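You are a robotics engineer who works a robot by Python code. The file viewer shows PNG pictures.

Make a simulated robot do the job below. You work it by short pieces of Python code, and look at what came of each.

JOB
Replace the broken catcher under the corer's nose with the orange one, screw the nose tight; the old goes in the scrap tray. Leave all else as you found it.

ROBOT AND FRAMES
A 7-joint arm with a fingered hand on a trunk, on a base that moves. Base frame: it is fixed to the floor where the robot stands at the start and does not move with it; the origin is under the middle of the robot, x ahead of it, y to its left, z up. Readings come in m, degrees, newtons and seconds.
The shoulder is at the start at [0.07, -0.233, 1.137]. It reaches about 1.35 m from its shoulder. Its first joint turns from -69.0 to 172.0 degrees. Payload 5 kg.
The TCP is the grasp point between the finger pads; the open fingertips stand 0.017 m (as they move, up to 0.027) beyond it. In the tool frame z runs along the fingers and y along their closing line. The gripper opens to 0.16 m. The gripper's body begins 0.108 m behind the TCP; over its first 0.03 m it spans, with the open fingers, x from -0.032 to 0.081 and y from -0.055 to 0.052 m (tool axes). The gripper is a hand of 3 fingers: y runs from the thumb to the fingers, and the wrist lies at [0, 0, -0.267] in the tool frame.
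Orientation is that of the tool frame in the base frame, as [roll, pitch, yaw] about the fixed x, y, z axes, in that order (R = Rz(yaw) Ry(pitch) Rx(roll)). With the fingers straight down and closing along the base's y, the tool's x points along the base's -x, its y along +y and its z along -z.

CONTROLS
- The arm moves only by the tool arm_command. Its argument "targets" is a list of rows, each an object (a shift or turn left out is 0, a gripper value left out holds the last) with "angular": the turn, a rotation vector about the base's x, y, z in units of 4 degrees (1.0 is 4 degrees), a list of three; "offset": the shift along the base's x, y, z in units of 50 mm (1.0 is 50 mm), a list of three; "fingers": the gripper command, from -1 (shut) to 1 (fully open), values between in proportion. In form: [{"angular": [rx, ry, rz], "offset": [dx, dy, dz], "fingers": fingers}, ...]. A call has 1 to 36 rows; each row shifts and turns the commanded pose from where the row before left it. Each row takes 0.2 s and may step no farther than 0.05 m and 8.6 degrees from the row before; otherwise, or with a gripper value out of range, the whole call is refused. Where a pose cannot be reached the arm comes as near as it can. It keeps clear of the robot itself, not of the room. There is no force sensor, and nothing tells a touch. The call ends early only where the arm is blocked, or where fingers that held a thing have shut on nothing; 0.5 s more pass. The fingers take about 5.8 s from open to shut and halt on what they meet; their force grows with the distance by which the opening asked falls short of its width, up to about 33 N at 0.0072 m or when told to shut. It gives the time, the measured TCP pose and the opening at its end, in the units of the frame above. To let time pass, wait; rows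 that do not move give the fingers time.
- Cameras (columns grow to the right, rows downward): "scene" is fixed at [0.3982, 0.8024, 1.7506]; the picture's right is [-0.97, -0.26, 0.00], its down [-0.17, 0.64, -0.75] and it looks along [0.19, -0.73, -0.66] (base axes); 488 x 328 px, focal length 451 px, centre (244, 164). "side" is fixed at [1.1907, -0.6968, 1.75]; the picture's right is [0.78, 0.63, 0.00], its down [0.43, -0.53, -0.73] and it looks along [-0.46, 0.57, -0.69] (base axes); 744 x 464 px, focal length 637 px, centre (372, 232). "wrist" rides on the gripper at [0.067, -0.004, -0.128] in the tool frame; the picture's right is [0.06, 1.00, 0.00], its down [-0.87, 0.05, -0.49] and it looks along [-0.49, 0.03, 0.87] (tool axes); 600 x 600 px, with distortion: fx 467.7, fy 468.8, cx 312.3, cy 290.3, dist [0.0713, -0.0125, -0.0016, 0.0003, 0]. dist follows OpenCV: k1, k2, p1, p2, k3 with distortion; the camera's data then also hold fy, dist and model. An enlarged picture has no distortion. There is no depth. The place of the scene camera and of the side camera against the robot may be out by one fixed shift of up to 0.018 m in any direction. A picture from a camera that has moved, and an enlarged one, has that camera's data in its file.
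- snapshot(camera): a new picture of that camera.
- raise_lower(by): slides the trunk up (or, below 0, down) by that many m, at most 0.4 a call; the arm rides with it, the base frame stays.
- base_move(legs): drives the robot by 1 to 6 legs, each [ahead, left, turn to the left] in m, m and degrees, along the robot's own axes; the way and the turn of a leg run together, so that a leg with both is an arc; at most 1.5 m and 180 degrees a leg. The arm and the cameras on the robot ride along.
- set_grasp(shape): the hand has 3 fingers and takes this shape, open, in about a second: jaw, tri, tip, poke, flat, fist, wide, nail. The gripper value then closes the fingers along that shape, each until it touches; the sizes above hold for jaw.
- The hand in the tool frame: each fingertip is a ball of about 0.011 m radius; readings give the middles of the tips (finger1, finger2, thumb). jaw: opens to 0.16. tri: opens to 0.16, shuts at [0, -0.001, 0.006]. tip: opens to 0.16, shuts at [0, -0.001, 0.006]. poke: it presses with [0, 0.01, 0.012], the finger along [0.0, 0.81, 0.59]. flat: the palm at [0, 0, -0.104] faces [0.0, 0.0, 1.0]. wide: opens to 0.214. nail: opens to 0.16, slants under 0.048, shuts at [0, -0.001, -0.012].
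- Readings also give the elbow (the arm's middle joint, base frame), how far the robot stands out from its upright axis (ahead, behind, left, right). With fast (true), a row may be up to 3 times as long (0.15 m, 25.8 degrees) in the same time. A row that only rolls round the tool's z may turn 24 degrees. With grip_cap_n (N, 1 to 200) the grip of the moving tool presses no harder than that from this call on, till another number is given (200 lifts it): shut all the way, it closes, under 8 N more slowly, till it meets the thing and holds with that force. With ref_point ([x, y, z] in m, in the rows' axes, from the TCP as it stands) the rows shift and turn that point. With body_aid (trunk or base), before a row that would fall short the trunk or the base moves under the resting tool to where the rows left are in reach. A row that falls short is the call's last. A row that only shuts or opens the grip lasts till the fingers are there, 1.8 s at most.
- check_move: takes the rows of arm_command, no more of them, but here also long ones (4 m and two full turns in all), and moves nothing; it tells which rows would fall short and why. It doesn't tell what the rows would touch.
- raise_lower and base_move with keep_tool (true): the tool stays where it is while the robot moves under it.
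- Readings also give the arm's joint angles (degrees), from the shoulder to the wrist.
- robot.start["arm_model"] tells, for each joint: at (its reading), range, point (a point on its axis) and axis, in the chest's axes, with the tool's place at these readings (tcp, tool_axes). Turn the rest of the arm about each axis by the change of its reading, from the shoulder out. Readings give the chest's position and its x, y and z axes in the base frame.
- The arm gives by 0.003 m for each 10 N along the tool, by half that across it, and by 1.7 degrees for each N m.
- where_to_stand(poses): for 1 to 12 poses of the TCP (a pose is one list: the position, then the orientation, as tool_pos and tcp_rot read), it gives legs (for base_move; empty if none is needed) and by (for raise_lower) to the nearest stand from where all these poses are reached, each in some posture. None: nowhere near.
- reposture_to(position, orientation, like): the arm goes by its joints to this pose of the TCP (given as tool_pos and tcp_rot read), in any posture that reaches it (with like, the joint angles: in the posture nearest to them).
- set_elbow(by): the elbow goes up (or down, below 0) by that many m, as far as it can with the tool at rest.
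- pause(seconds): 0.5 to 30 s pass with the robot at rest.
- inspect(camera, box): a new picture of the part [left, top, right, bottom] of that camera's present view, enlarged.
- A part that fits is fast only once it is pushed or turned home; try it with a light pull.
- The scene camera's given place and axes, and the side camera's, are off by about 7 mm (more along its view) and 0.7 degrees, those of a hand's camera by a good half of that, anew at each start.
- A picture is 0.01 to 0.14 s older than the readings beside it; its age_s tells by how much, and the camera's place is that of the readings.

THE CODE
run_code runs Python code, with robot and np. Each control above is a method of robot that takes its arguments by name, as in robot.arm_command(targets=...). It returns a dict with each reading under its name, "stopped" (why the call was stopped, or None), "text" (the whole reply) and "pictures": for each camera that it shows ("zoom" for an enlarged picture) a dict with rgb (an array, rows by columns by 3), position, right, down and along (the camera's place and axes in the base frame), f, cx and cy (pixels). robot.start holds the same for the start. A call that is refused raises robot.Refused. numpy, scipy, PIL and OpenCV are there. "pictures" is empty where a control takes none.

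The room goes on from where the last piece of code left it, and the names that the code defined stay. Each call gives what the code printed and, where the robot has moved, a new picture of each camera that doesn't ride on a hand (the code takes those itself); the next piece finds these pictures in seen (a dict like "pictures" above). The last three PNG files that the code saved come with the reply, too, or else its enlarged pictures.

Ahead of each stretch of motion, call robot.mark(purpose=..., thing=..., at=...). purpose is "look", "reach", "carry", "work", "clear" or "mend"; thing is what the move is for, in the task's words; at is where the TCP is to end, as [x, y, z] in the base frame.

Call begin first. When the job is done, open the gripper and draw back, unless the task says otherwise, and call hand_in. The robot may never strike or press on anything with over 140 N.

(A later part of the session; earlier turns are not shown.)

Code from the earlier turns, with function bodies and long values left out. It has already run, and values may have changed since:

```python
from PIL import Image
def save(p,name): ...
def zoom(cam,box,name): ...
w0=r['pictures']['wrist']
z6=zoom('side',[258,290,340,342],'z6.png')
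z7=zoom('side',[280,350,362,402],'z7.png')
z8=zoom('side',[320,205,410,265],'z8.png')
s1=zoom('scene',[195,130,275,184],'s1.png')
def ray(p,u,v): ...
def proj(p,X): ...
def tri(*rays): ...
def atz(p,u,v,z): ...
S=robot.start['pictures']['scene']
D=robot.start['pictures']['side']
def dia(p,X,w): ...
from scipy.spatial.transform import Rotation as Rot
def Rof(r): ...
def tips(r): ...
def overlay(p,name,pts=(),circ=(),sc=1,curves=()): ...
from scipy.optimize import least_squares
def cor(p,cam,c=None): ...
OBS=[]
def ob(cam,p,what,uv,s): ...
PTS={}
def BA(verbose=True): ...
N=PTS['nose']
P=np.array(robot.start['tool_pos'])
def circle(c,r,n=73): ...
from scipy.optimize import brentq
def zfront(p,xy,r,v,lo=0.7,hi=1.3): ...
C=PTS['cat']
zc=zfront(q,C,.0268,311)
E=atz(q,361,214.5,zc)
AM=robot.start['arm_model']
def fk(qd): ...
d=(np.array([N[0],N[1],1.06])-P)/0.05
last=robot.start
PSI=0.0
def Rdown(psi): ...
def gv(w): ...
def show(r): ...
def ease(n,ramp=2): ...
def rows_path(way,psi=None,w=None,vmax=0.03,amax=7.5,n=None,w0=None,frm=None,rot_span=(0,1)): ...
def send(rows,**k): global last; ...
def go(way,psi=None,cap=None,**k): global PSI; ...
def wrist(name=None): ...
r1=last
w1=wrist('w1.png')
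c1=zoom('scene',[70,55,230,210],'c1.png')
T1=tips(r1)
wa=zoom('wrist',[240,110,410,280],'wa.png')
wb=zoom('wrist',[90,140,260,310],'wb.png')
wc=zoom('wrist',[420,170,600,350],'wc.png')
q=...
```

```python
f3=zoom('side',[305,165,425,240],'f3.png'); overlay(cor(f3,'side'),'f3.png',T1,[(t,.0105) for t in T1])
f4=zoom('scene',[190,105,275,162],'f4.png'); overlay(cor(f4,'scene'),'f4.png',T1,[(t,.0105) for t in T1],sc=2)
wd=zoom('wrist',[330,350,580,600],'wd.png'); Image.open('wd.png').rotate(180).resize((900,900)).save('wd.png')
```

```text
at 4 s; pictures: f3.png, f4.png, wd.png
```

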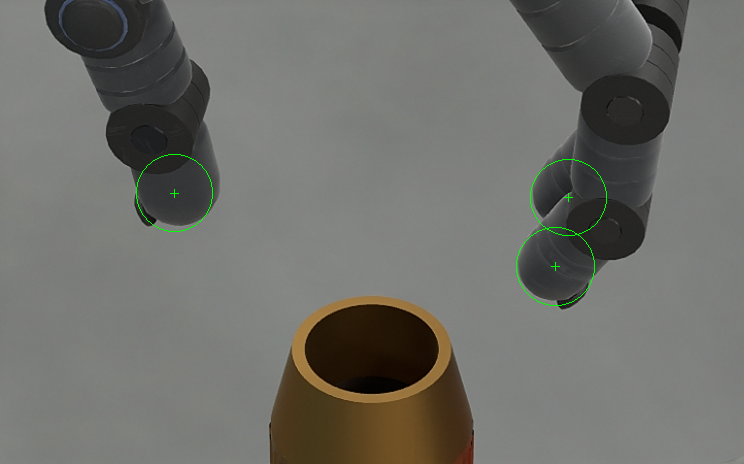

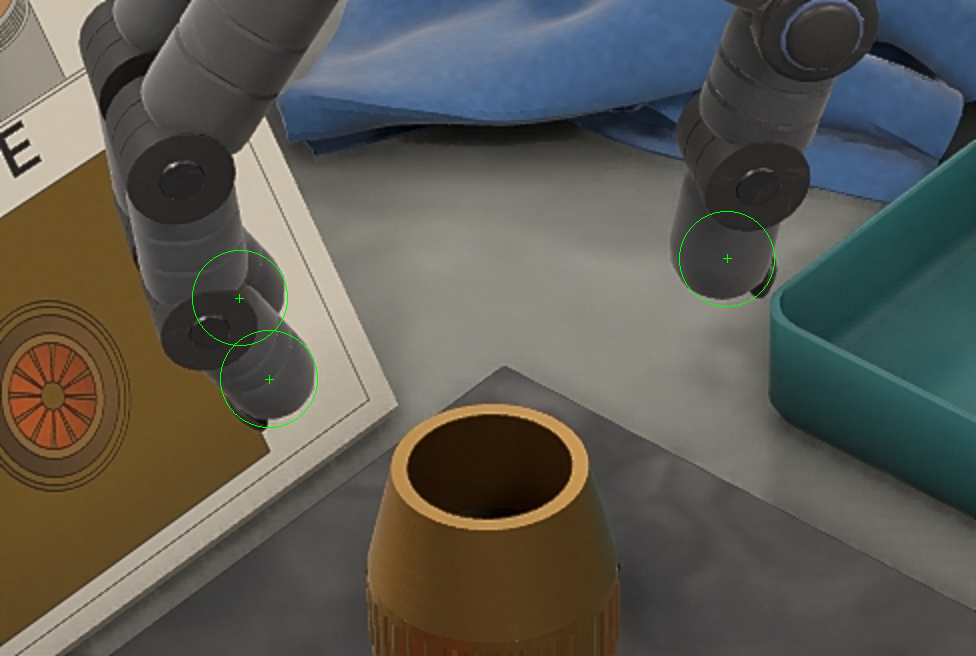

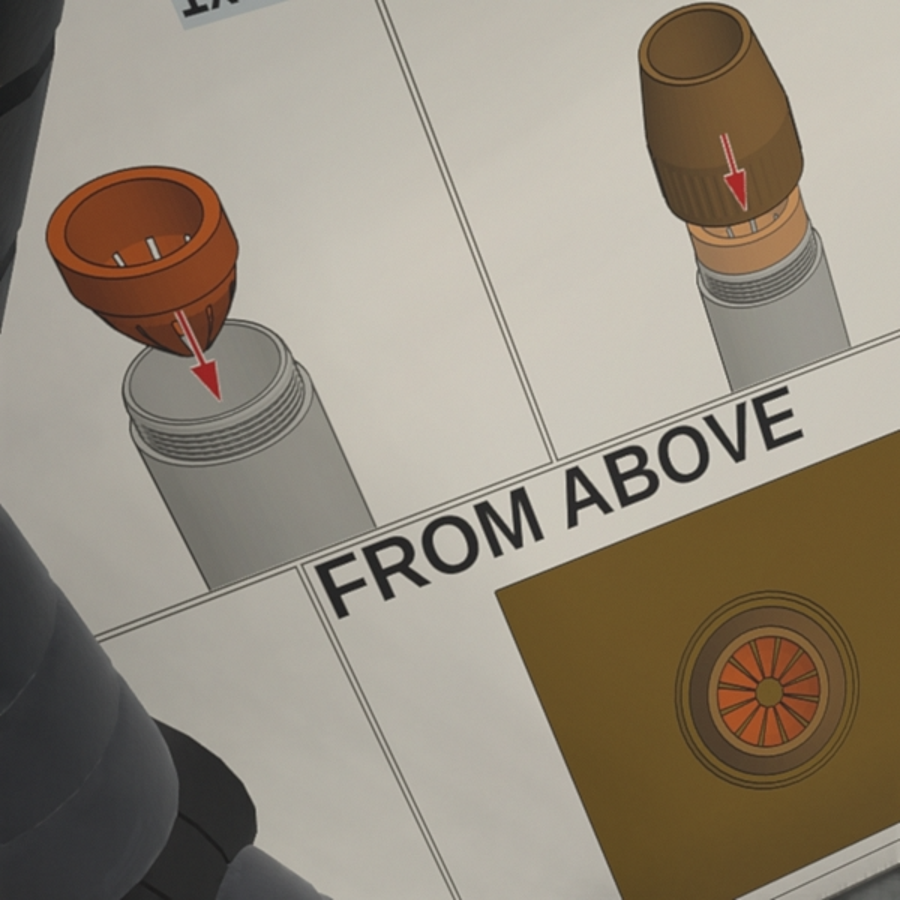

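```python
from scipy.ndimage import map_coordinates, gaussian_filter
def sphere_uv(p,pts,ang=None):
    Ds=np.array([ray(p,*x)[1] for x in pts]); 
    def f(x):
        d=ray(p,x[0],x[1])[1]; a=np.arccos(Ds@d); return (a-(a.mean() if ang is None else ang))*p['f']
    so=least_squares(f,proj(p,p['position']+np.linalg.lstsq(Ds,np.ones(len(Ds)),rcond=None)[0])[0]); d=ray(p,*so.x)[1]
    return so.x,np.arccos(Ds@d).mean()
def fitcirc(q,c,r,win=8,arc=(0,360),it=3,sign=0,fixr=False):
    im=gaussian_filter(np.asarray(q['rgb']).astype(float),(1,1,0)); c=np.array(c,float)
    for k in range(it):
        a=np.radians(np.linspace(*arc,90)); e=np.stack([np.cos(a),np.sin(a),0*a],1)
        uv=proj(q,c+r*e); tg=proj(q,c+r*e+1e-4*np.cross([0,0,1],e))-uv; n=np.stack([tg[:,1],-tg[:,0]],1); n/=np.linalg.norm(n,axis=1)[:,None]
        n*=np.sign(((proj(q,c+1.01*r*e)-uv)*n).sum(1))[:,None]
        ww=win if k==0 else min(win,4); ts=np.arange(-ww,ww+.01,.2); P_=[]
        for u,nn in zip(uv,n):
            s=u+ts[:,None]*nn
            if s.min()<1 or s[:,0].max()>im.shape[1]-2 or s[:,1].max()>im.shape[0]-2: continue
            pr=np.stack([map_coordinates(im[...,ch],[s[:,1],s[:,0]],order=1) for ch in range(3)],1)
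            G=np.gradient(gaussian_filter(pr,(3,0)),axis=0); g=np.linalg.norm(G,axis=1) if sign==0 else sign*G.sum(1)
            P_.append(atz(q,*s[g.argmax()],c[2])[:2])
        P_=np.array(P_)
        so=least_squares(lambda x:np.linalg.norm(P_-x[:2],axis=1)-(r if fixr else x[2]),[c[0],c[1],r],loss='cauchy',f_scale=2e-4)
        c[:2]=so.x[:2]; r=r if fixr else so.x[2]
    return c,r,float(np.median(np.abs(so.fun)))
for p,i,pts in ((wc,0,[(177,168),(184,125),(205,91),(240,66),(283,50),(183,210),(200,240)]),(wc,1,[(107,440),(113,408),(135,383),(165,365),(205,356),(110,475),(122,505)]),(wb,2,[(205,239),(245,246),(280,265),(315,300),(336,340),(344,385),(336,425),(315,465)])):
    dist=np.linalg.norm(T1[i]-cor(p,'wrist')['position'])
    uv,a=sphere_uv(p,pts); uv2,_=sphere_uv(p,pts,np.arcsin((.0105 if i<2 else .0118)/dist)); print(i,uv,np.sin(a)*dist,uv2)
    ob('wrist',p,T1[i],(uv+uv2)/2,5)
ob('side',f3,T1[2],(177,183.5),2); ob('side',f3,T1[1],(556.5,261.5),2); ob('side',f3,T1[0],(569,189),3)
ob('scene',f4,T1[2],(723.5/2,246/2),1.3); ob('scene',f4,T1[0],(267.5/2,371/2),1.3)
q=cor(wa,'wrist'); c0=atz(q,295,321,N[2]); a=fitcirc(q,c0,.0228,14); b=fitcirc(q,a[0],.019,8); print(a,b)
ob('wrist',wa,'nose',proj(q,(a[0]+b[0])/2)[0],3)
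q=cor(z8,'side'); print(fitcirc(q,N,.0223),fitcirc(q,N,.0186),proj(q,fitcirc(q,N,.0186)[0]))
q=cor(s1,'scene'); print(fitcirc(q,N,.0223,3),fitcirc(q,N,.0186,3),proj(q,fitcirc(q,N,.0186,3)[0]))
q=cor(wb,'wrist'); a=fitcirc(q,atz(q,199,205,C[2]),.024,8); print(a); ob('wrist',wb,'cat',proj(q,a[0])[0],3)
overlay(q,'o.png',curves=[circle(a[0],a[1])])
ob('wrist',w1,'m1',(9/1.5,217/1.5),1.5); ob('wrist',w1,'m2',(352/1.5,589/1.5),1.5); ob('wrist',w1,'t1',(727/1.5,150/1.5),2)
ob('wrist',w1,'cup',(384/1.5,485.5/1.5),1); ob('side',z7,'cup',(361,214),1)
OBS[:]=[o for o in OBS if not (o[2] is not None and not isinstance(o[2],str) and o[1] is w0)]
BA()
```

```text
0 [295.9660573  165.12713815] 0.010366513613383442 [297.78263125 165.73214995]
1 [203.96813968 451.1665453 ] 0.009512724035182642 [215.34483386 456.78128006]
2 [198.66125958 379.47392013] 0.012316327851192091 [205.57823387 376.45012353]
(array([ 0.65405207, -0.05547848,  1.0158444 ]), np.float64(0.022409838266536124), 2.1187403539773414e-05) (array([ 0.65405073, -0.05548862,  1.0158444 ]), np.float64(0.018837954714052384), 1.6544404898947984e-06)
(array([ 0.65707413, -0.057224  ,  1.0158444 ]), np.float64(0.022441803249722923), 5.846772380019294e-05) (array([ 0.65703941, -0.05720233,  1.0158444 ]), np.float64(0.018858676556225785), 5.3289958063963e-05) [[371.40754926 125.9289621 ]]
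(array([ 0.65758166, -0.05774156,  1.0158444 ]), np.float64(0.022429058062952964), 8.840053409675877e-05) (array([ 0.65759295, -0.05773333,  1.0158444 ]), np.float64(0.018739722270091366), 5.344959735776103e-06) [[229.30480916  93.92440407]]
(array([ 0.57236649, -0.18201025,  0.83588332]), np.float64(0.023885497223096963), 3.7429219859495474e-05)
scene [-10.7   4.6  14.5] [-0.8  -0.38  0.36]
side [-7.6 -0.5  8.9] [ 0.28  0.39 -0.47]
wrist [-3.4  4.5  3.3] [ 0.1  -0.12 -0.12]
cat [ 0.5761 -0.1845  0.8296] [0.8 0.9 1.3]
cup [ 0.7124 -0.2472  0.8172] [1.  1.  1.5]
m1 [ 0.4579 -0.2259  0.7902] [1.4 1.7 2.4]
m2 [ 0.7468 -0.3604  0.7889] [1.6 2.2 2.6]
m3 [0.9485 0.0744 0.7888] [2.  1.4 3.1]
nose [ 0.6572 -0.0573  1.0127] [0.3 0.3 0.5]
t1 [0.7502 0.0201 0.8247] [1.1 1.  2. ]
t2 [0.7966 0.124  0.8281] [1.3 1.3 2.8]
t3 [0.6852 0.1753 0.8269] [1.  1.1 2.4]
t4 [0.6371 0.0717 0.8258] [1.6 1.8 2.4]
rms 0.3918296242009764 []
at 4 s; pictures: o.png
```

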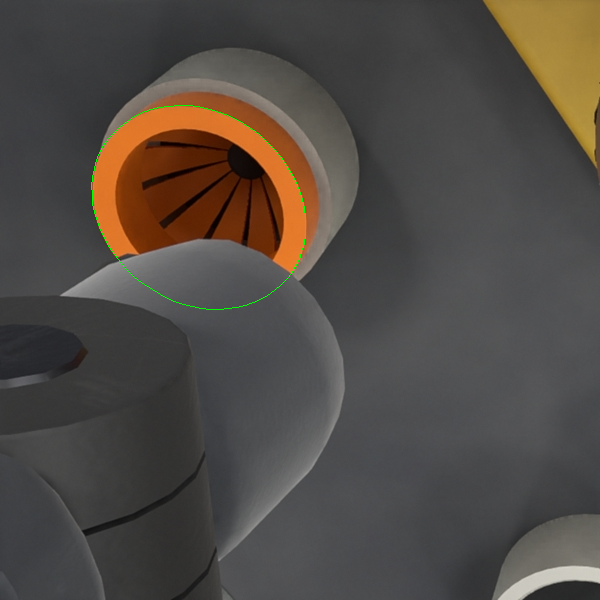

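```python
N=PTS['nose'].copy()
robot.mark(purpose='reach',thing="corer's nose",at=[float(N[0]),float(N[1]),0.980])
go([[N[0],N[1],0.980]],psi=-68,w=0.070,vmax=0.022)
r2=last; T2=tips(r2); w2=wrist()
overlay(cor(w2,'wrist'),'w2.png',list(T2)+[N],[(t,r) for t,r in zip(T2,(.0105,.0105,.012))],sc=1.5,curves=[circle(N,.0225)])
f5=zoom('side',[315,195,420,265],'f5.png'); overlay(cor(f5,'side'),'f5.png',T2,[(t,r) for t,r in zip(T2,(.0105,.0105,.012))])
f6=zoom('scene',[190,125,275,182],'f6.png'); overlay(cor(f6,'scene'),'f6.png',T2,[(t,r) for t,r in zip(T2,(.0105,.0105,.012))],sc=2)
```

```text
t 5.3 pos [0.658, -0.0593, 0.9815] rot [-179.7, -0.1, 111.8] gap 0.0696 
 tips [[0.0146, 0.0453, 0.006], [-0.0151, 0.0449, 0.0061], [-0.0002, -0.0471, 0.0052]] 
 q [128.9, 25.6, -114.8, 115.5, -68.9, 28.3, 155.8] stopped None trunk [-0.527, 0.413]
at 5 s; pictures: scene, side, w2.png, f5.png, f6.png
```

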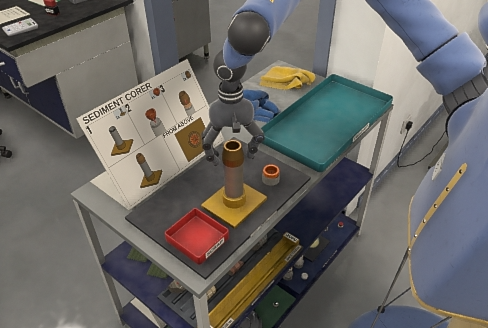

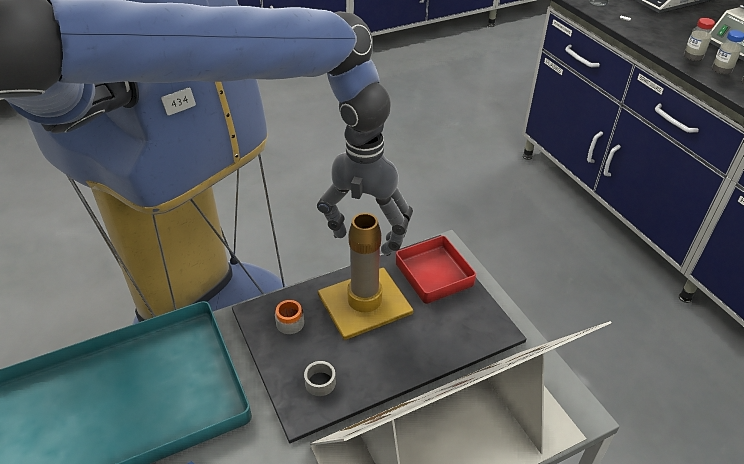

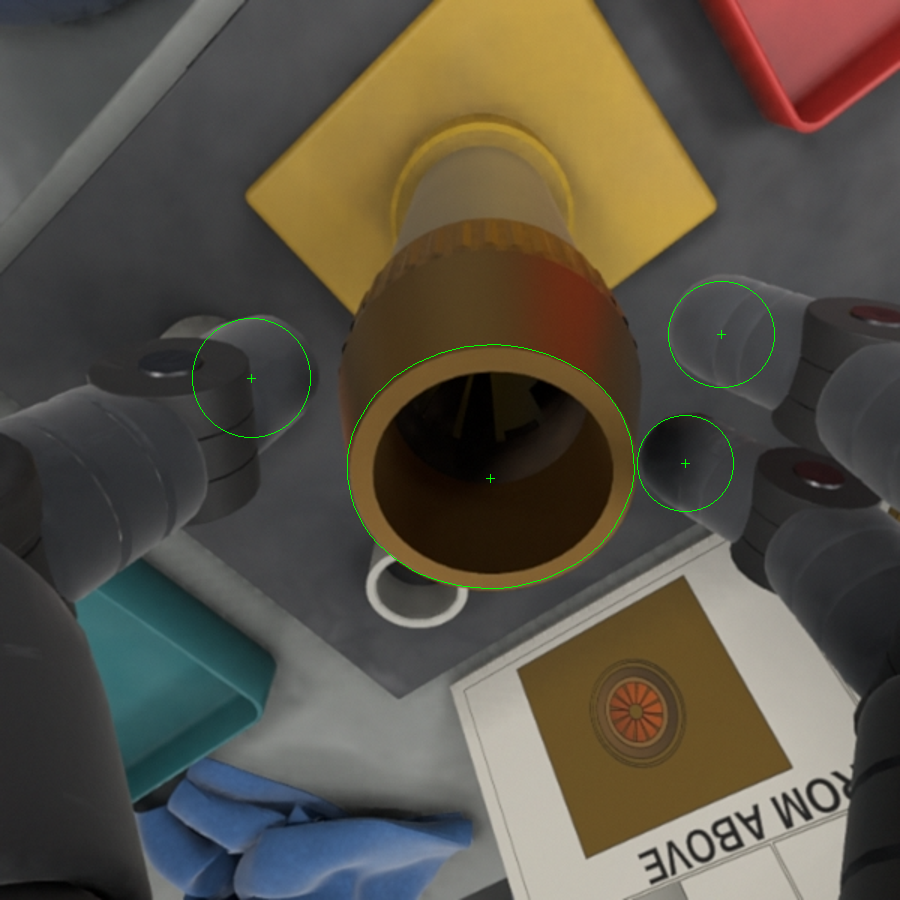

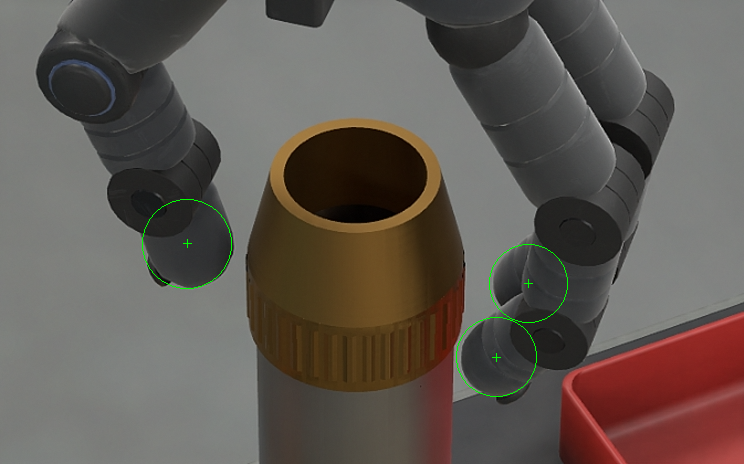

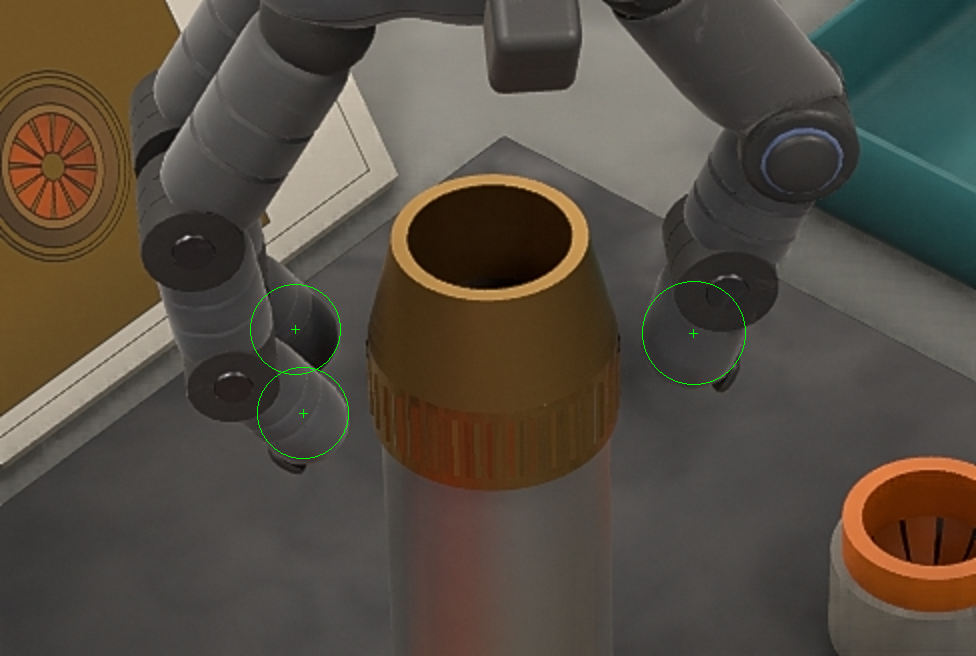

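```python
def tool_of(r,X): return Rof(r).T@(np.array(X)-np.array(r['tool_pos']))
def nose_fixed(guess,ro=.0225,ri=.0188):
    out=[]
    for cam,base,hw,hh,win in (('side',D,60,37,9),('scene',S,40,27,7)):
        u,v=proj(cor(base,cam),guess)[0]
        p=robot.inspect(camera=cam,box=[int(u-hw),int(v-hh+8),int(u+hw),int(v+hh+8)])['pictures']['zoom']; q=cor(p,cam)
        c,r,e=fitcirc(q,guess,ri,win,sign=1); out.append((cam,p,proj(q,c)[0],r,e,c))
    X,e=tri(*[ray(cor(o[1],o[0]),*o[2]) for o in out])
    return X,e,out
X,e,o=nose_fixed(N); print(X,e,[(k[3],k[4]) for k in o]); NX0=X
q=cor(w2,'wrist'); a=fitcirc(q,N,.0188,5,sign=1); print(a); ob('wrist',w2,'nose',proj(q,a[0])[0],1.5)
ob('side',f5,T2[2],(187,244),2); ob('side',f5,T2[1],(498,359),2); ob('scene',f6,T2[2],(693/2,333/2),1.3); ob('scene',f6,T2[0],(302/2,415/2),1.3)
BA(False); N=PTS['nose'].copy(); print(N,tool_of(r2,N))
d=(np.array([N[0],N[1],0.980])-np.array(last['tool_pos']))/0.05
send([{'offset':d.tolist(),'fingers':gv(0.064)},{'fingers':-1},{'fingers':-1}])
r3=last; w3=wrist('w3.png'); print(tool_of(r3,N))
X,e,o=nose_fixed(N); print(X,e); save(o[0][1],'a.png')
```

```text
[ 0.65715682 -0.05729758  1.01305257] [0.0001, 0.0001] [(np.float64(0.018921767456477917), 8.821612313211422e-06), (np.float64(0.018707666087882116), 8.73631026766658e-05)]
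(array([ 0.65765461, -0.05748598,  1.01273825]), np.float64(0.018867724374678665), 4.331396842344355e-05)
rms 0.4099397231706269 []
[ 0.65721892 -0.05731884  1.01294583] [ 0.00218442 -0.00015411 -0.03144169]
t 7.0 pos [0.6563, -0.0567, 0.9789] rot [-180.0, -0.2, 111.9] gap 0.0489 
 tips [[0.0157, 0.032, 0.0061], [-0.015, 0.0336, 0.0061], [0.0, -0.0371, 0.0043]] 
 q [128.6, 25.5, -114.7, 115.7, -68.8, 27.9, 156.1] stopped None trunk [-0.527, 0.413]
[-0.00079808  0.00062179 -0.03404883]
[ 0.65715053 -0.05732529  1.01322319] [0.0001, 0.0001]
at 7 s; pictures: scene, side, w3.png, a.png
```

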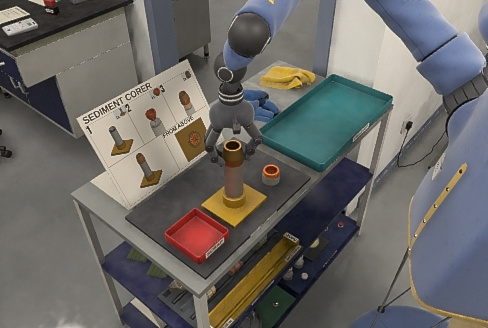

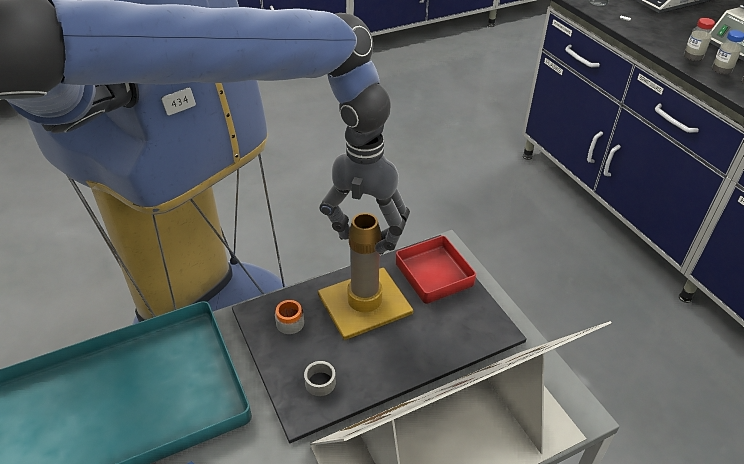

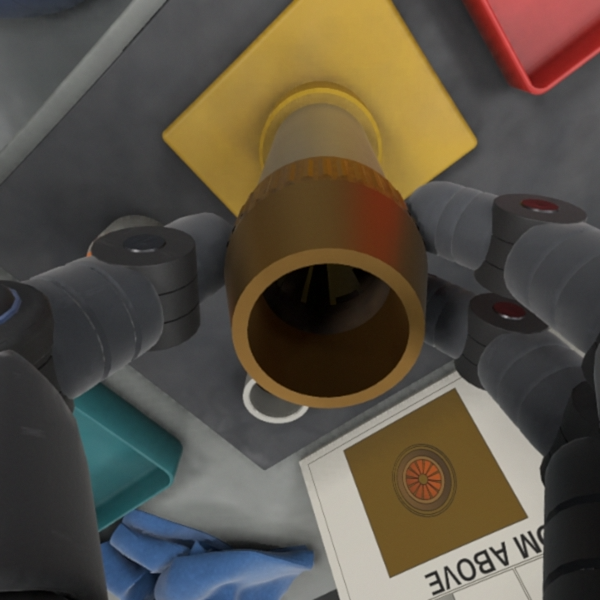

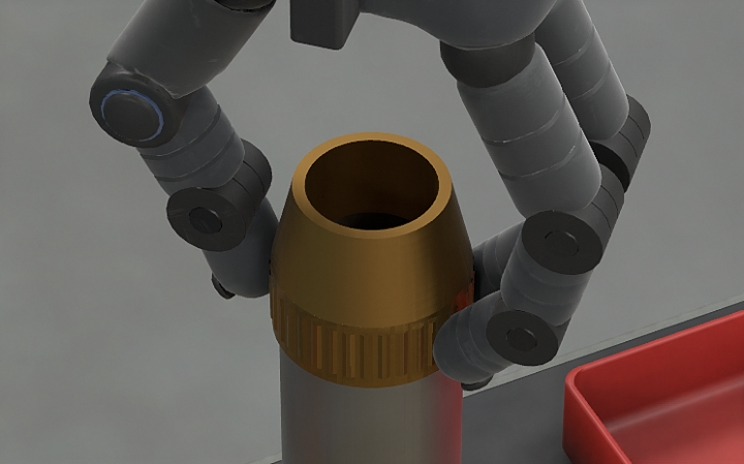

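```python
def twist(steps,dz=0.0,dxy=(0,0),fingers=None,**k):
    global PSI
    tot=float(sum(steps))
    rows=[{'angular':[0,0,s/4],'offset':[dxy[0]*s/tot/0.05,dxy[1]*s/tot/0.05,dz*s/tot/0.05]} for s in steps]
    if fingers is not None:
        for r_ in rows: r_['fingers']=fingers
    r=send(rows,**k)
    want=PSI+tot; meas=r['tcp_rot'][2]-180; PSI=want+((meas-want+180)%360-180); print('psi',PSI,'wanted',want)
    return r
robot.mark(purpose='work',thing="corer's nose",at=[float(N[0]),float(N[1]),0.982])
twist([3,5,7]+[8.4]*9,dz=0.0007)
r4=last; w4=wrist('w4.png'); print(tool_of(r4,N))
X,e,o=nose_fixed(N); print(X,e,[(k[3],k[4]) for k in o]); save(o[0][1],'a.png'); save(o[1][1],'b.png')
```

```text
t 9.8 pos [0.6553, -0.0578, 0.979] rot [179.9, 0.0, -157.5] gap 0.0485 
 tips [[0.0149, 0.0313, 0.0063], [-0.0155, 0.0321, 0.0055], [-0.0007, -0.0378, 0.0047]] 
 q [133.8, 22.8, -121.9, 116.2, -61.3, 30.2, 67.2] stopped None trunk [-0.527, 0.413]
psi 22.49999999999997 wanted 22.599999999999994
[-0.00195699 -0.00023056 -0.03394629]
[ 0.65815612 -0.0572823   1.01392484] [0.0011, 0.0011] [(np.float64(0.019012945520772373), 9.843412862470778e-05), (np.float64(0.019336304028696568), 0.0007030909149926233)]
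at 10 s; pictures: scene, side, w4.png, a.png, b.png
```

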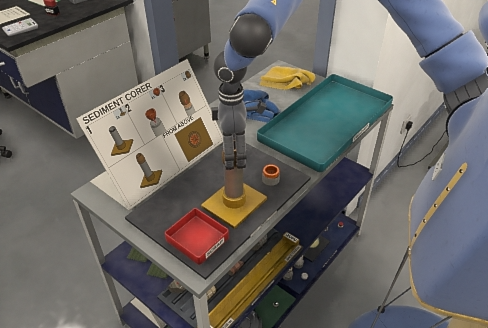

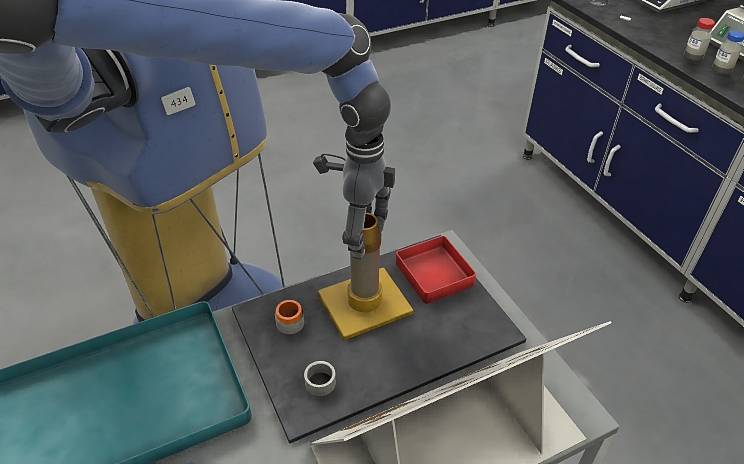

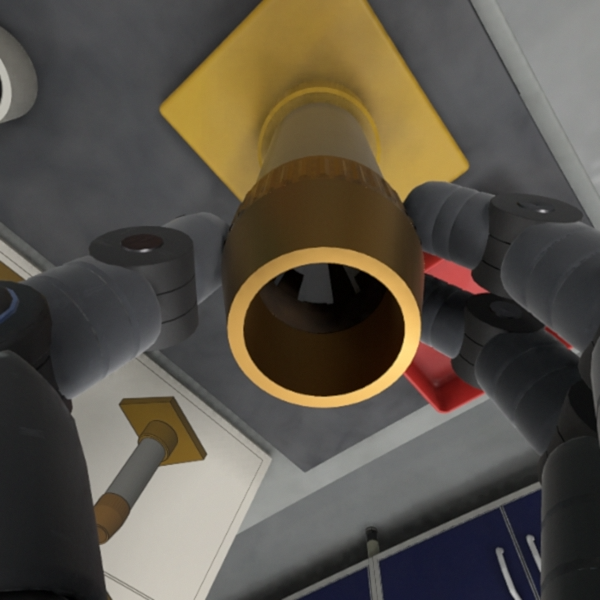

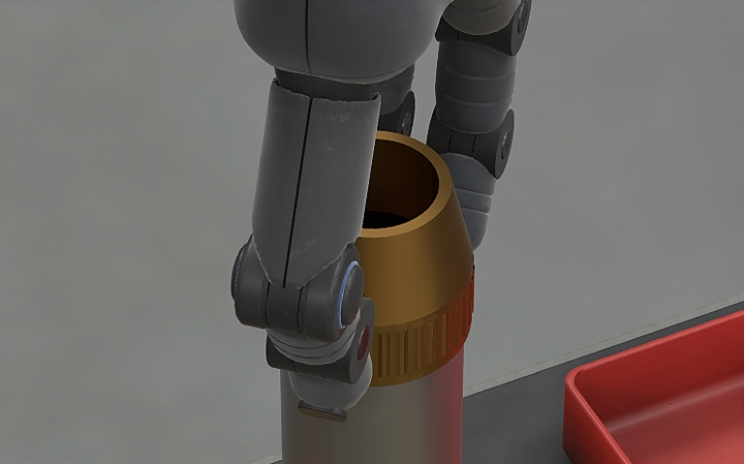

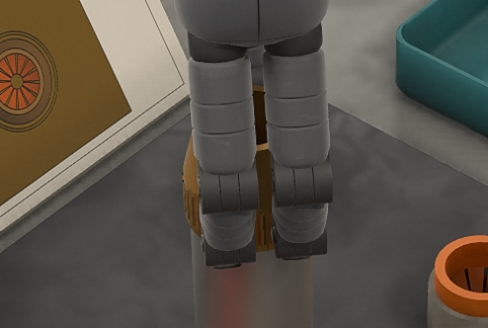

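```python
def z_on_axis(q,uv,xy):
    o,d=ray(q,*uv); t=((np.array(xy[:2])-o[:2])@d[:2])/(d[:2]@d[:2]); X=o+t*d; return X[2],np.linalg.norm(X[:2]-xy[:2])
q=cor(o[0][1],'side')
for r_,sg in ((.0188,1),):
    c,rr,e=fitcirc(q,N,r_,5,arc=(-45,120),sign=sg,fixr=True); print(c,rr,e,z_on_axis(q,proj(q,c)[0],N))
    q0=cor(f5,'side'); c,rr,e=fitcirc(q0,N,r_,5,arc=(-45,120),sign=sg,fixr=True); print(c,rr,e,z_on_axis(q0,proj(q0,c)[0],N))
im=np.vstack([w3['rgb'][145:225,235:415],w4['rgb'][144:224,231:411]]).astype(float)
Image.fromarray(np.clip(im*2,0,255).astype(np.uint8)).resize((900,800),Image.BICUBIC).save('a.png')
def nose_wrist(w,guess,r=.01885,win=6):
    q=cor(w,'wrist'); c,rr,e=fitcirc(q,guess,r,win,sign=1); o=q['position']; return o+(c-o)*r/rr,e
for w,r_ in ((w2,r2),(w3,r3),(w4,r4)):
    X,e=nose_wrist(w,N); print(X,tool_of(r_,X),e)
```

```text
[ 0.65655758 -0.05654064  1.01294583] 0.0188 5.6452325351544555e-05 (np.float64(1.0138630967924933), np.float64(1.7497275436623242e-05))
[ 0.65695389 -0.05694193  1.01294583] 0.0188 4.9975013071737115e-05 (np.float64(1.0133588743786976), np.float64(3.422850736971835e-05))
[ 0.65750287 -0.0574179   1.01285329] [ 1.98684083e-03  7.32208367e-05 -3.13506840e-02] 4.450611853702886e-05
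[ 0.65625833 -0.05816063  1.01411222] [-0.00121676 -0.00058346 -0.03521668] 4.627991314608455e-05
[ 0.65853702 -0.05657536  1.01453464] [-3.45926003e-03 -4.53171680e-05 -3.55347722e-02] 2.3362918276722752e-05
at 10 s; pictures: a.png
```

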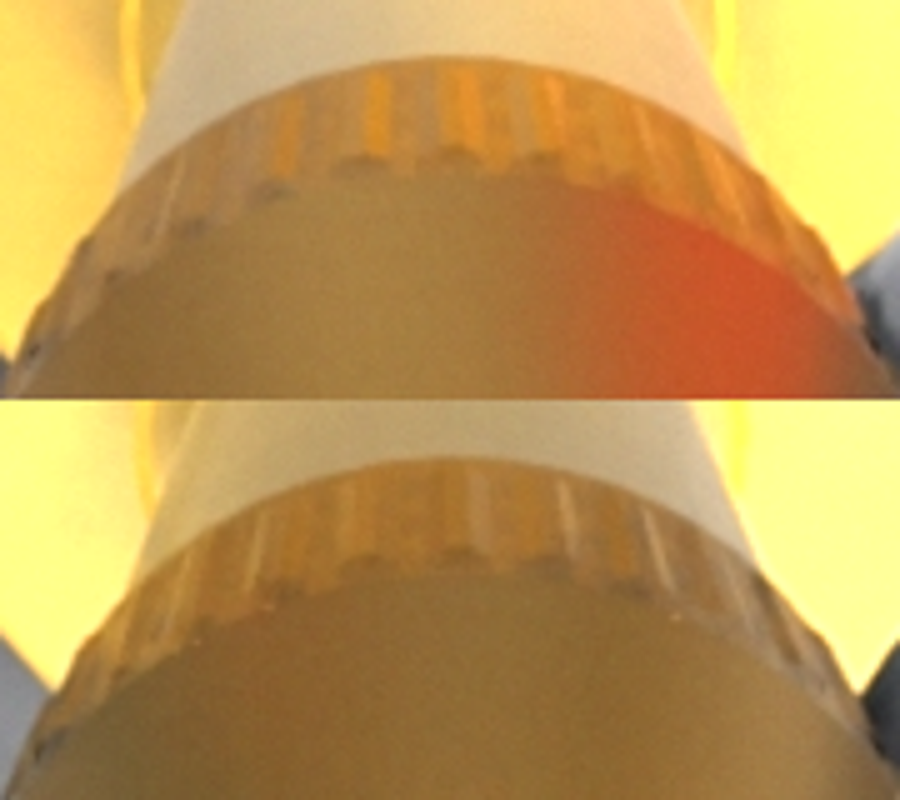

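```python
robot.mark(purpose='work',thing="corer's nose",at=[float(N[0]),float(N[1]),0.982])
try:
    twist([8,14]+[18]*11+[12,6],dz=0.0026,dxy=(0.0008,0))
except robot.Refused as ex:
    print('refused',ex)
    twist([4]+[8.5]*27+[4.5],dz=0.0026,dxy=(0.0008,0))
r5=last; w5=wrist('w5.png'); print(tool_of(r5,N))
X,e,o=nose_fixed(N+[0,0,.002]); print(X,e,[(k[3],k[4]) for k in o]); save(o[0][1],'a.png'); save(o[1][1],'b.png')
X,e=nose_wrist(w5,N+[0,0,.002]); print(X,tool_of(r5,X),e)
```

```text
t 13.2 pos [0.6574, -0.0566, 0.9818] rot [-179.9, -0.1, 80.6] gap 0.0478 
 tips [[0.0145, 0.032, 0.0057], [-0.0153, 0.0335, 0.0067], [0.0005, -0.0372, 0.0049]] 
 q [140.0, 19.1, -130.7, 116.8, -50.9, 32.7, -168.7] stopped None trunk [-0.527, 0.413]
psi 260.6 wanted 260.5
[-0.0006844  -0.0001156  -0.03114692]
[ 0.65717732 -0.05719147  1.01505618] [0.0001, 0.0001] [(np.float64(0.018954153723676145), 6.551911083911219e-05), (np.float64(0.018693594988948233), 1.362429433074061e-05)]
[ 0.65576737 -0.05699378  1.01500734] [-0.00059718 -0.00160435 -0.03320569] 9.066568522023144e-06
at 13 s; pictures: scene, side, w5.png, a.png, b.png
```

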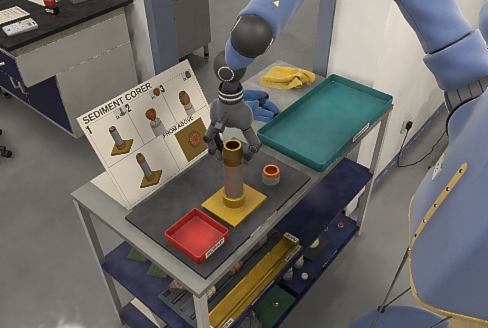

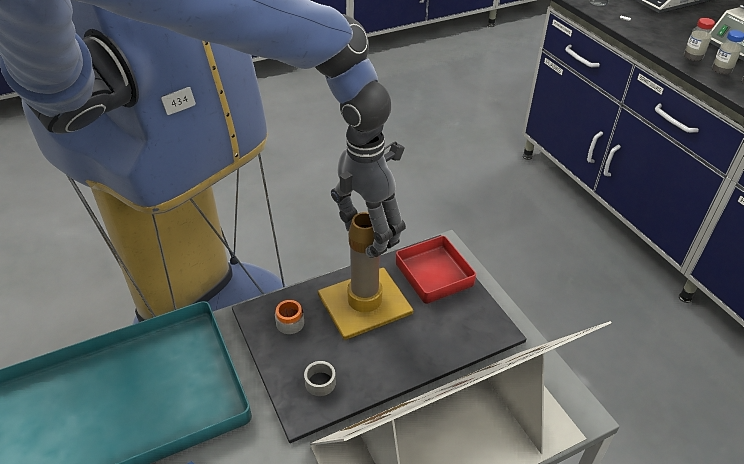

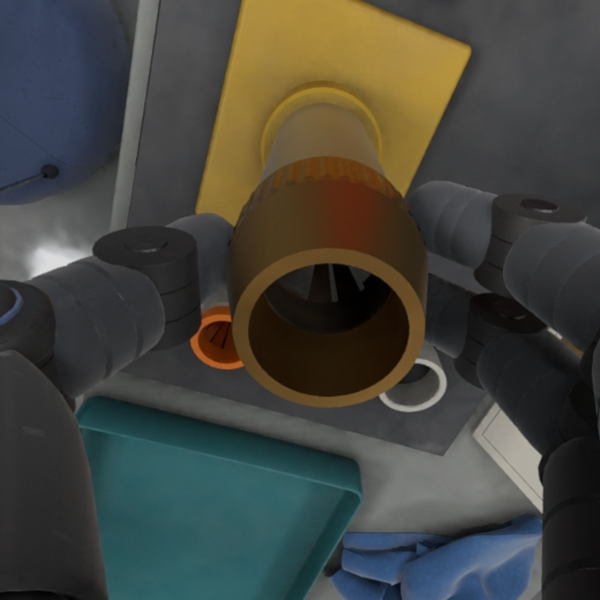

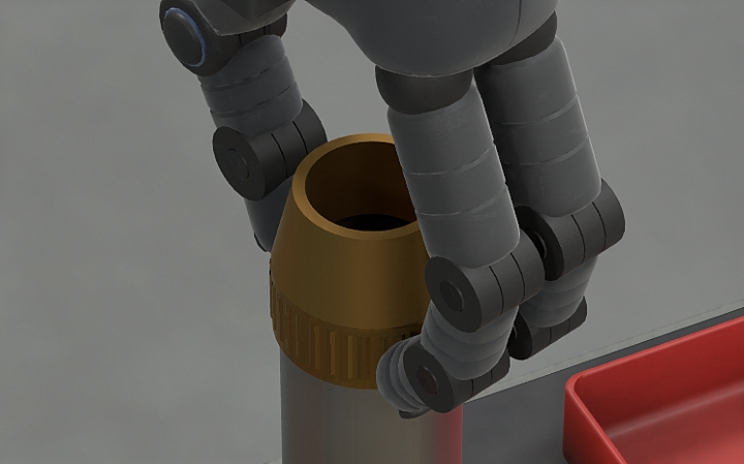

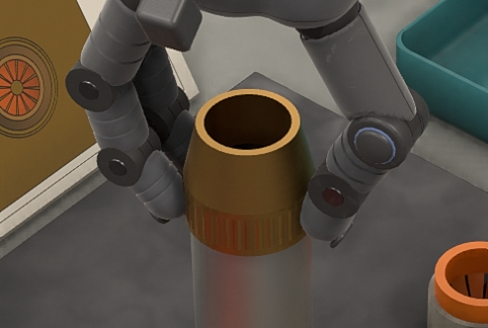

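```python
robot.mark(purpose='reach',thing="corer's nose",at=[float(N[0]),float(N[1]),0.981])
rows=[{'fingers':gv(0.069)}]+[{'angular':[0,0,-s/4],'offset':[0,0,-0.001*s/328/0.05]} for s in [10,16]+[23]*12+[16,10]]
send(rows); PSI-=328
print(tool_of(last,N))
X,e,o=nose_fixed(N+[0,0,.002]); print(X,e)
w6=wrist(); X,e=nose_wrist(w6,N+[0,0,.002]); print(X,tool_of(last,X),e)
```

```text
t 18.1 pos [0.6575, -0.0557, 0.9825] rot [-179.8, -0.2, 112.4] gap 0.0686 
 tips [[0.0152, 0.0455, 0.0055], [-0.0159, 0.0452, 0.0064], [-0.0004, -0.0472, 0.0052]] 
 q [126.6, 25.9, -111.8, 115.0, -71.8, 27.5, 154.8] stopped None trunk [-0.527, 0.413]
[-0.0012833  -0.00098305 -0.03044725]
[ 0.6571605  -0.05721717  1.01505169] [0.0001, 0.0001]
[ 0.65707713 -0.05695376  1.0163866 ] [-0.00087973 -0.00098702 -0.03388664] 4.3243233184109275e-05
at 18 s; pictures: scene, side, 062_zoom.png, 063_zoom.png
```

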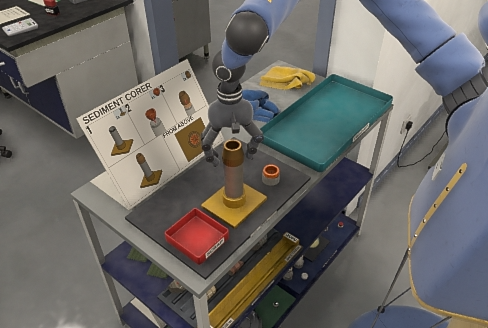

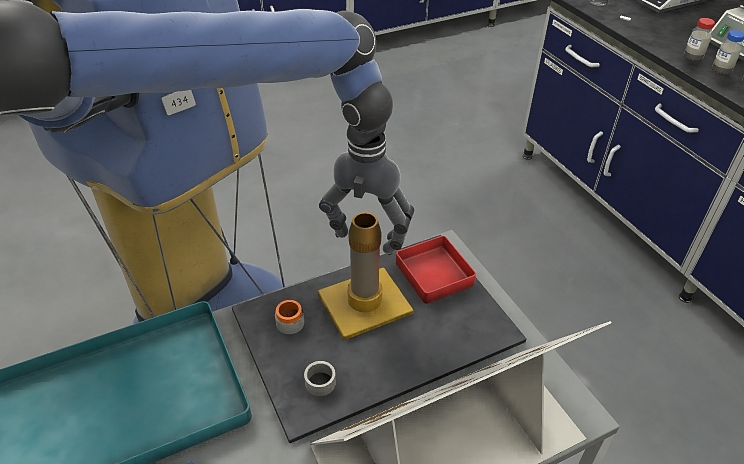

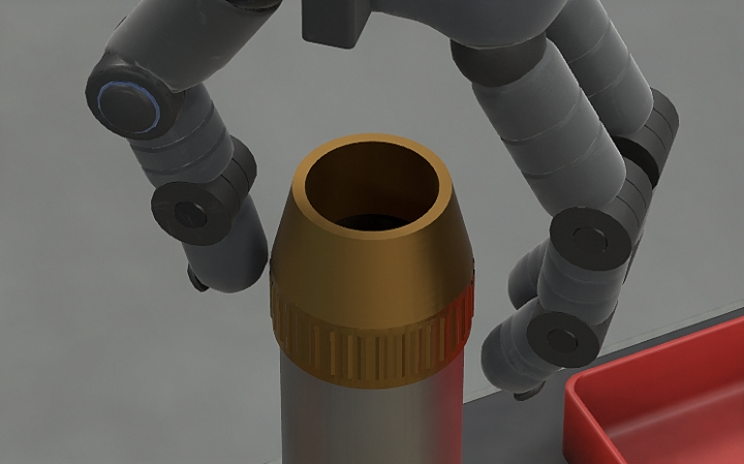

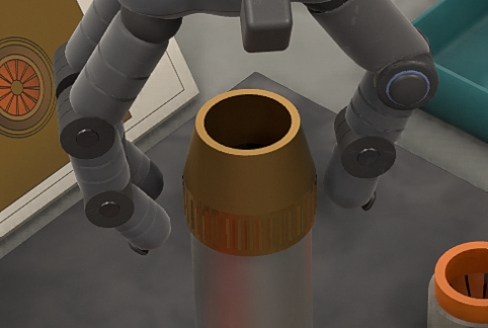

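```python
robot.mark(purpose='work',thing="corer's nose",at=[float(N[0]),float(N[1]),0.985])
send([{'offset':[0,-0.0008/0.05,0],'fingers':-1},{'fingers':-1}])
r6=last
twist([8,14]+[20]*7+[12,6],dz=0.003)
r7=last; w7=wrist('w7.png'); print(tool_of(r7,N))
X,e,o=nose_fixed(N+[0,0,.004]); print(X,e,[(k[3],k[4]) for k in o]); save(o[0][1],'a.png'); save(o[1][1],'b.png')
X,e=nose_wrist(w7,X); print(X,tool_of(r7,X),e)
```

```text
t 19.9 pos [0.6574, -0.0549, 0.9815] rot [-179.9, -0.1, 112.6] gap 0.0479 
 tips [[0.015, 0.031, 0.0056], [-0.0146, 0.0323, 0.0058], [-0.0001, -0.0384, 0.0042]] 
 q [126.6, 26.1, -111.8, 115.2, -71.8, 27.3, 154.7] stopped None trunk [-0.527, 0.413]
t 22.4 pos [0.6575, -0.0585, 0.9815] rot [179.9, -0.1, -67.4] gap 0.0474 
 tips [[0.015, 0.031, 0.0056], [-0.0146, 0.0318, 0.0066], [-0.0001, -0.0384, 0.0042]] 
 q [137.5, 20.9, -126.8, 116.5, -55.9, 31.9, -21.9] stopped None trunk [-0.527, 0.413]
psi 112.60000000000002 wanted 112.60000000000002
[-0.00114359 -0.00013953 -0.03144817]
[ 0.65717229 -0.05720144  1.01604058] [0.0001, 0.0001] [(np.float64(0.018888478456596608), 2.0741362374877836e-06), (np.float64(0.018663727406009547), 7.936865065935259e-05)]
[ 0.65735193 -0.05604115  1.01678745] [-0.00226535 -0.00074663 -0.03529282] 4.3500769031415074e-05
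at 22 s; pictures: scene, side, w7.png, a.png, b.png
```

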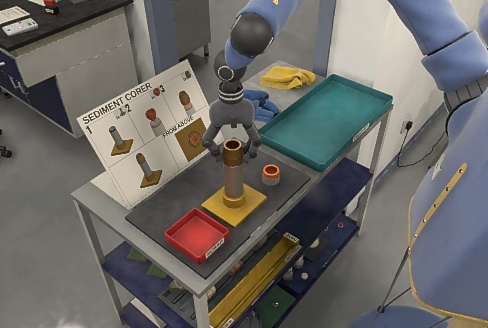

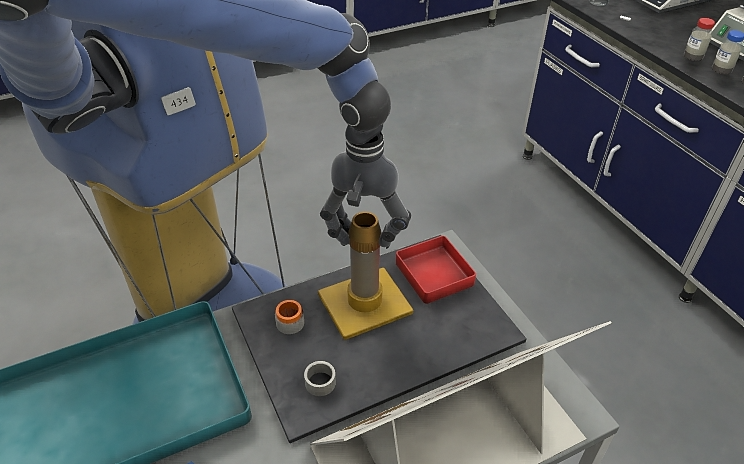

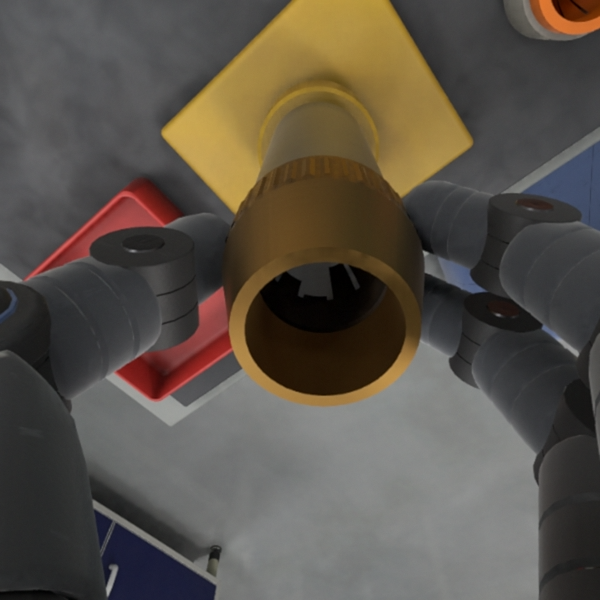

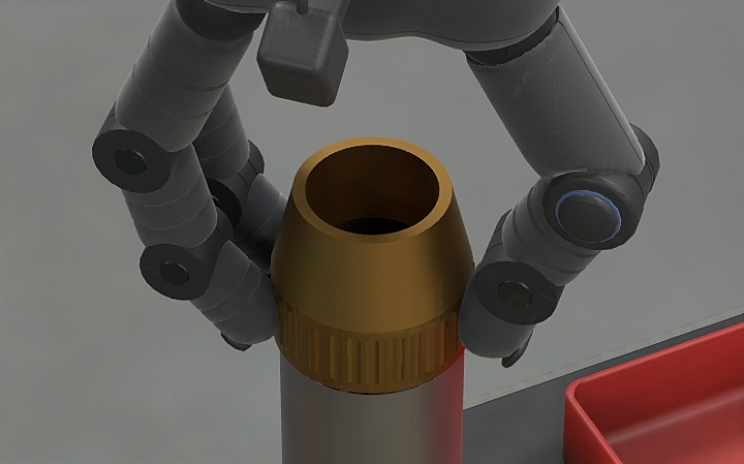

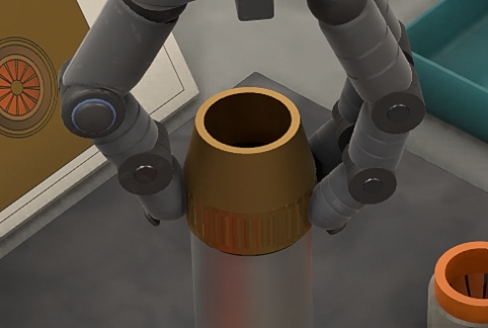

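```python
robot.mark(purpose='work',thing="corer's nose",at=[float(N[0]),float(N[1]),0.985])
twist([8,14]+[21.6]*5+[12,6],dz=0.0025)
r8=last; w8=wrist('w8.png'); print(tool_of(r8,N))
X,e,o=nose_fixed(N+[0,0,.005]); print(X,e,[(k[3],k[4]) for k in o]); save(o[0][1],'a.png'); save(o[1][1],'b.png')
X,e=nose_wrist(w8,X); print(X,tool_of(r8,X),e)
```

```text
t 24.6 pos [0.6569, -0.0567, 0.9835] rot [179.9, -0.3, 80.4] gap 0.0474 
 tips [[0.015, 0.031, 0.0056], [-0.0146, 0.0318, 0.0066], [-0.0001, -0.0384, 0.0042]] 
 q [142.7, 17.2, -134.4, 117.0, -46.1, 33.7, -167.2] stopped None trunk [-0.527, 0.413]
psi 260.4 wanted 260.6
[-0.0004028   0.00046906 -0.02944757]
[ 0.65718048 -0.05717273  1.01687768] [0.0001, 0.0001] [(np.float64(0.01891430677057864), 6.147711350168276e-05), (np.float64(0.018654561245456353), 8.464184250680205e-05)]
[ 0.6581185  -0.0581038   1.01800069] [-0.00100027  0.00149577 -0.03450385] 4.456150571758438e-05
at 25 s; pictures: scene, side, w8.png, a.png, b.png
```

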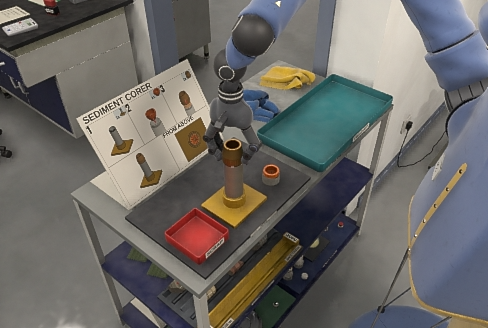

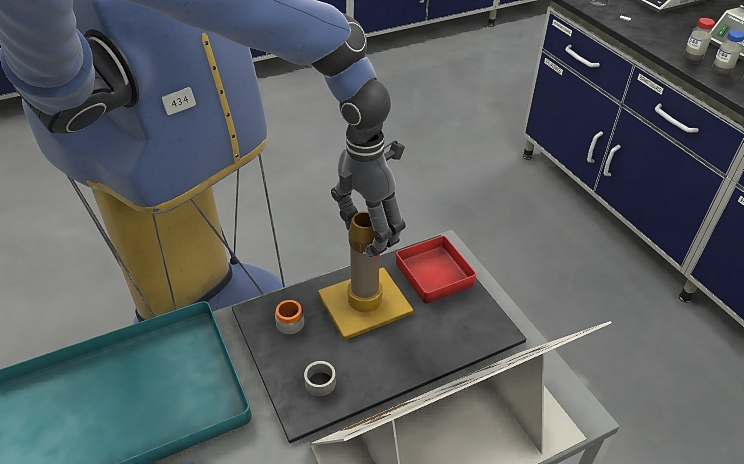

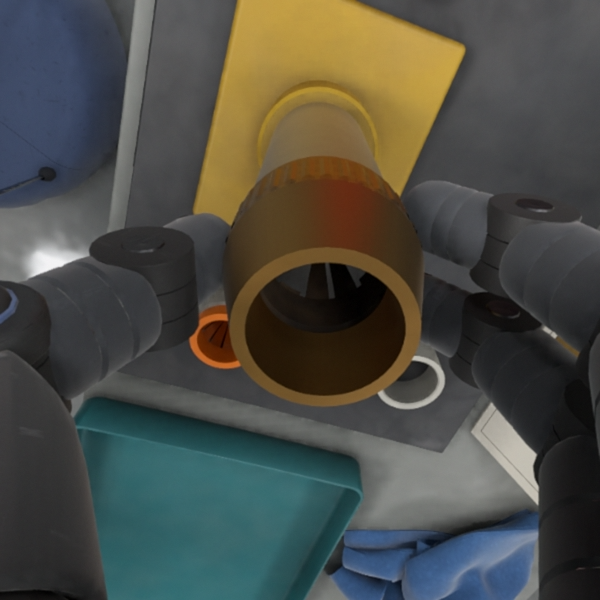

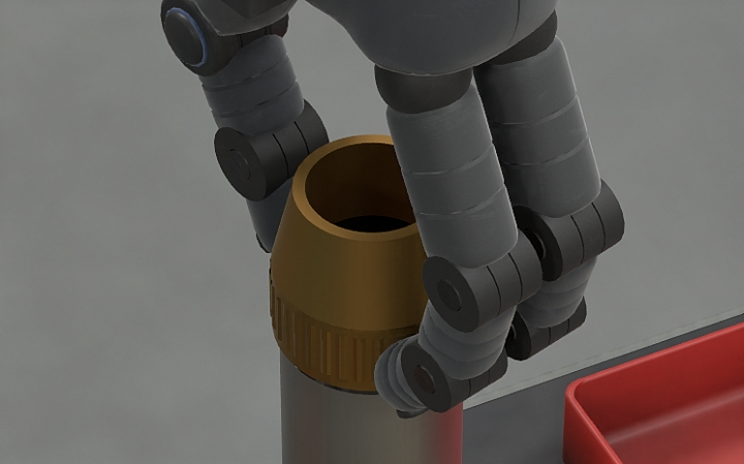

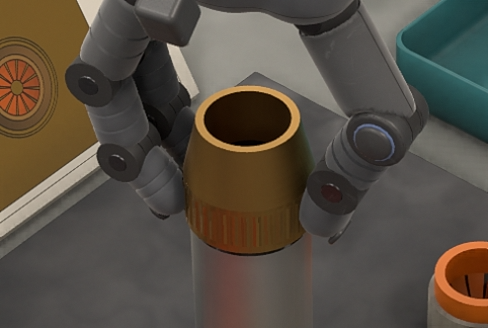

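```python
robot.mark(purpose='reach',thing="corer's nose",at=[float(N[0]),float(N[1]),0.9835])
rows=[{'fingers':gv(0.069)}]+[{'angular':[0,0,-s/4],'offset':[0,0,-0.003*s/328/0.05]} for s in [10,16]+[23]*12+[16,10]]
send(rows); PSI-=328
print(tool_of(last,N))
X,e,o=nose_fixed(N+[0,0,.004]); print(X,e)
w9=wrist('w9.png'); X,e=nose_wrist(w9,N+[0,0,.004]); print(X,tool_of(last,X),e)
```

```text
t 29.6 pos [0.6584, -0.0547, 0.9837] rot [-179.6, -0.3, 112.1] gap 0.0689 
 tips [[0.015, 0.0447, 0.005], [-0.0154, 0.0446, 0.0065], [-0.0005, -0.0454, 0.005]] 
 q [126.5, 26.1, -111.3, 114.9, -72.4, 27.7, 154.8] stopped None trunk [-0.527, 0.413]
[-0.00182893 -0.00228376 -0.02924058]
[ 0.65716644 -0.05719346  1.01685203] [0.0001, 0.0001]
[ 0.65654069 -0.05831761  1.01863515] [-0.00246935 -0.00332765 -0.03492618] 2.4132864975569962e-05
at 30 s; pictures: scene, side, w9.png
```

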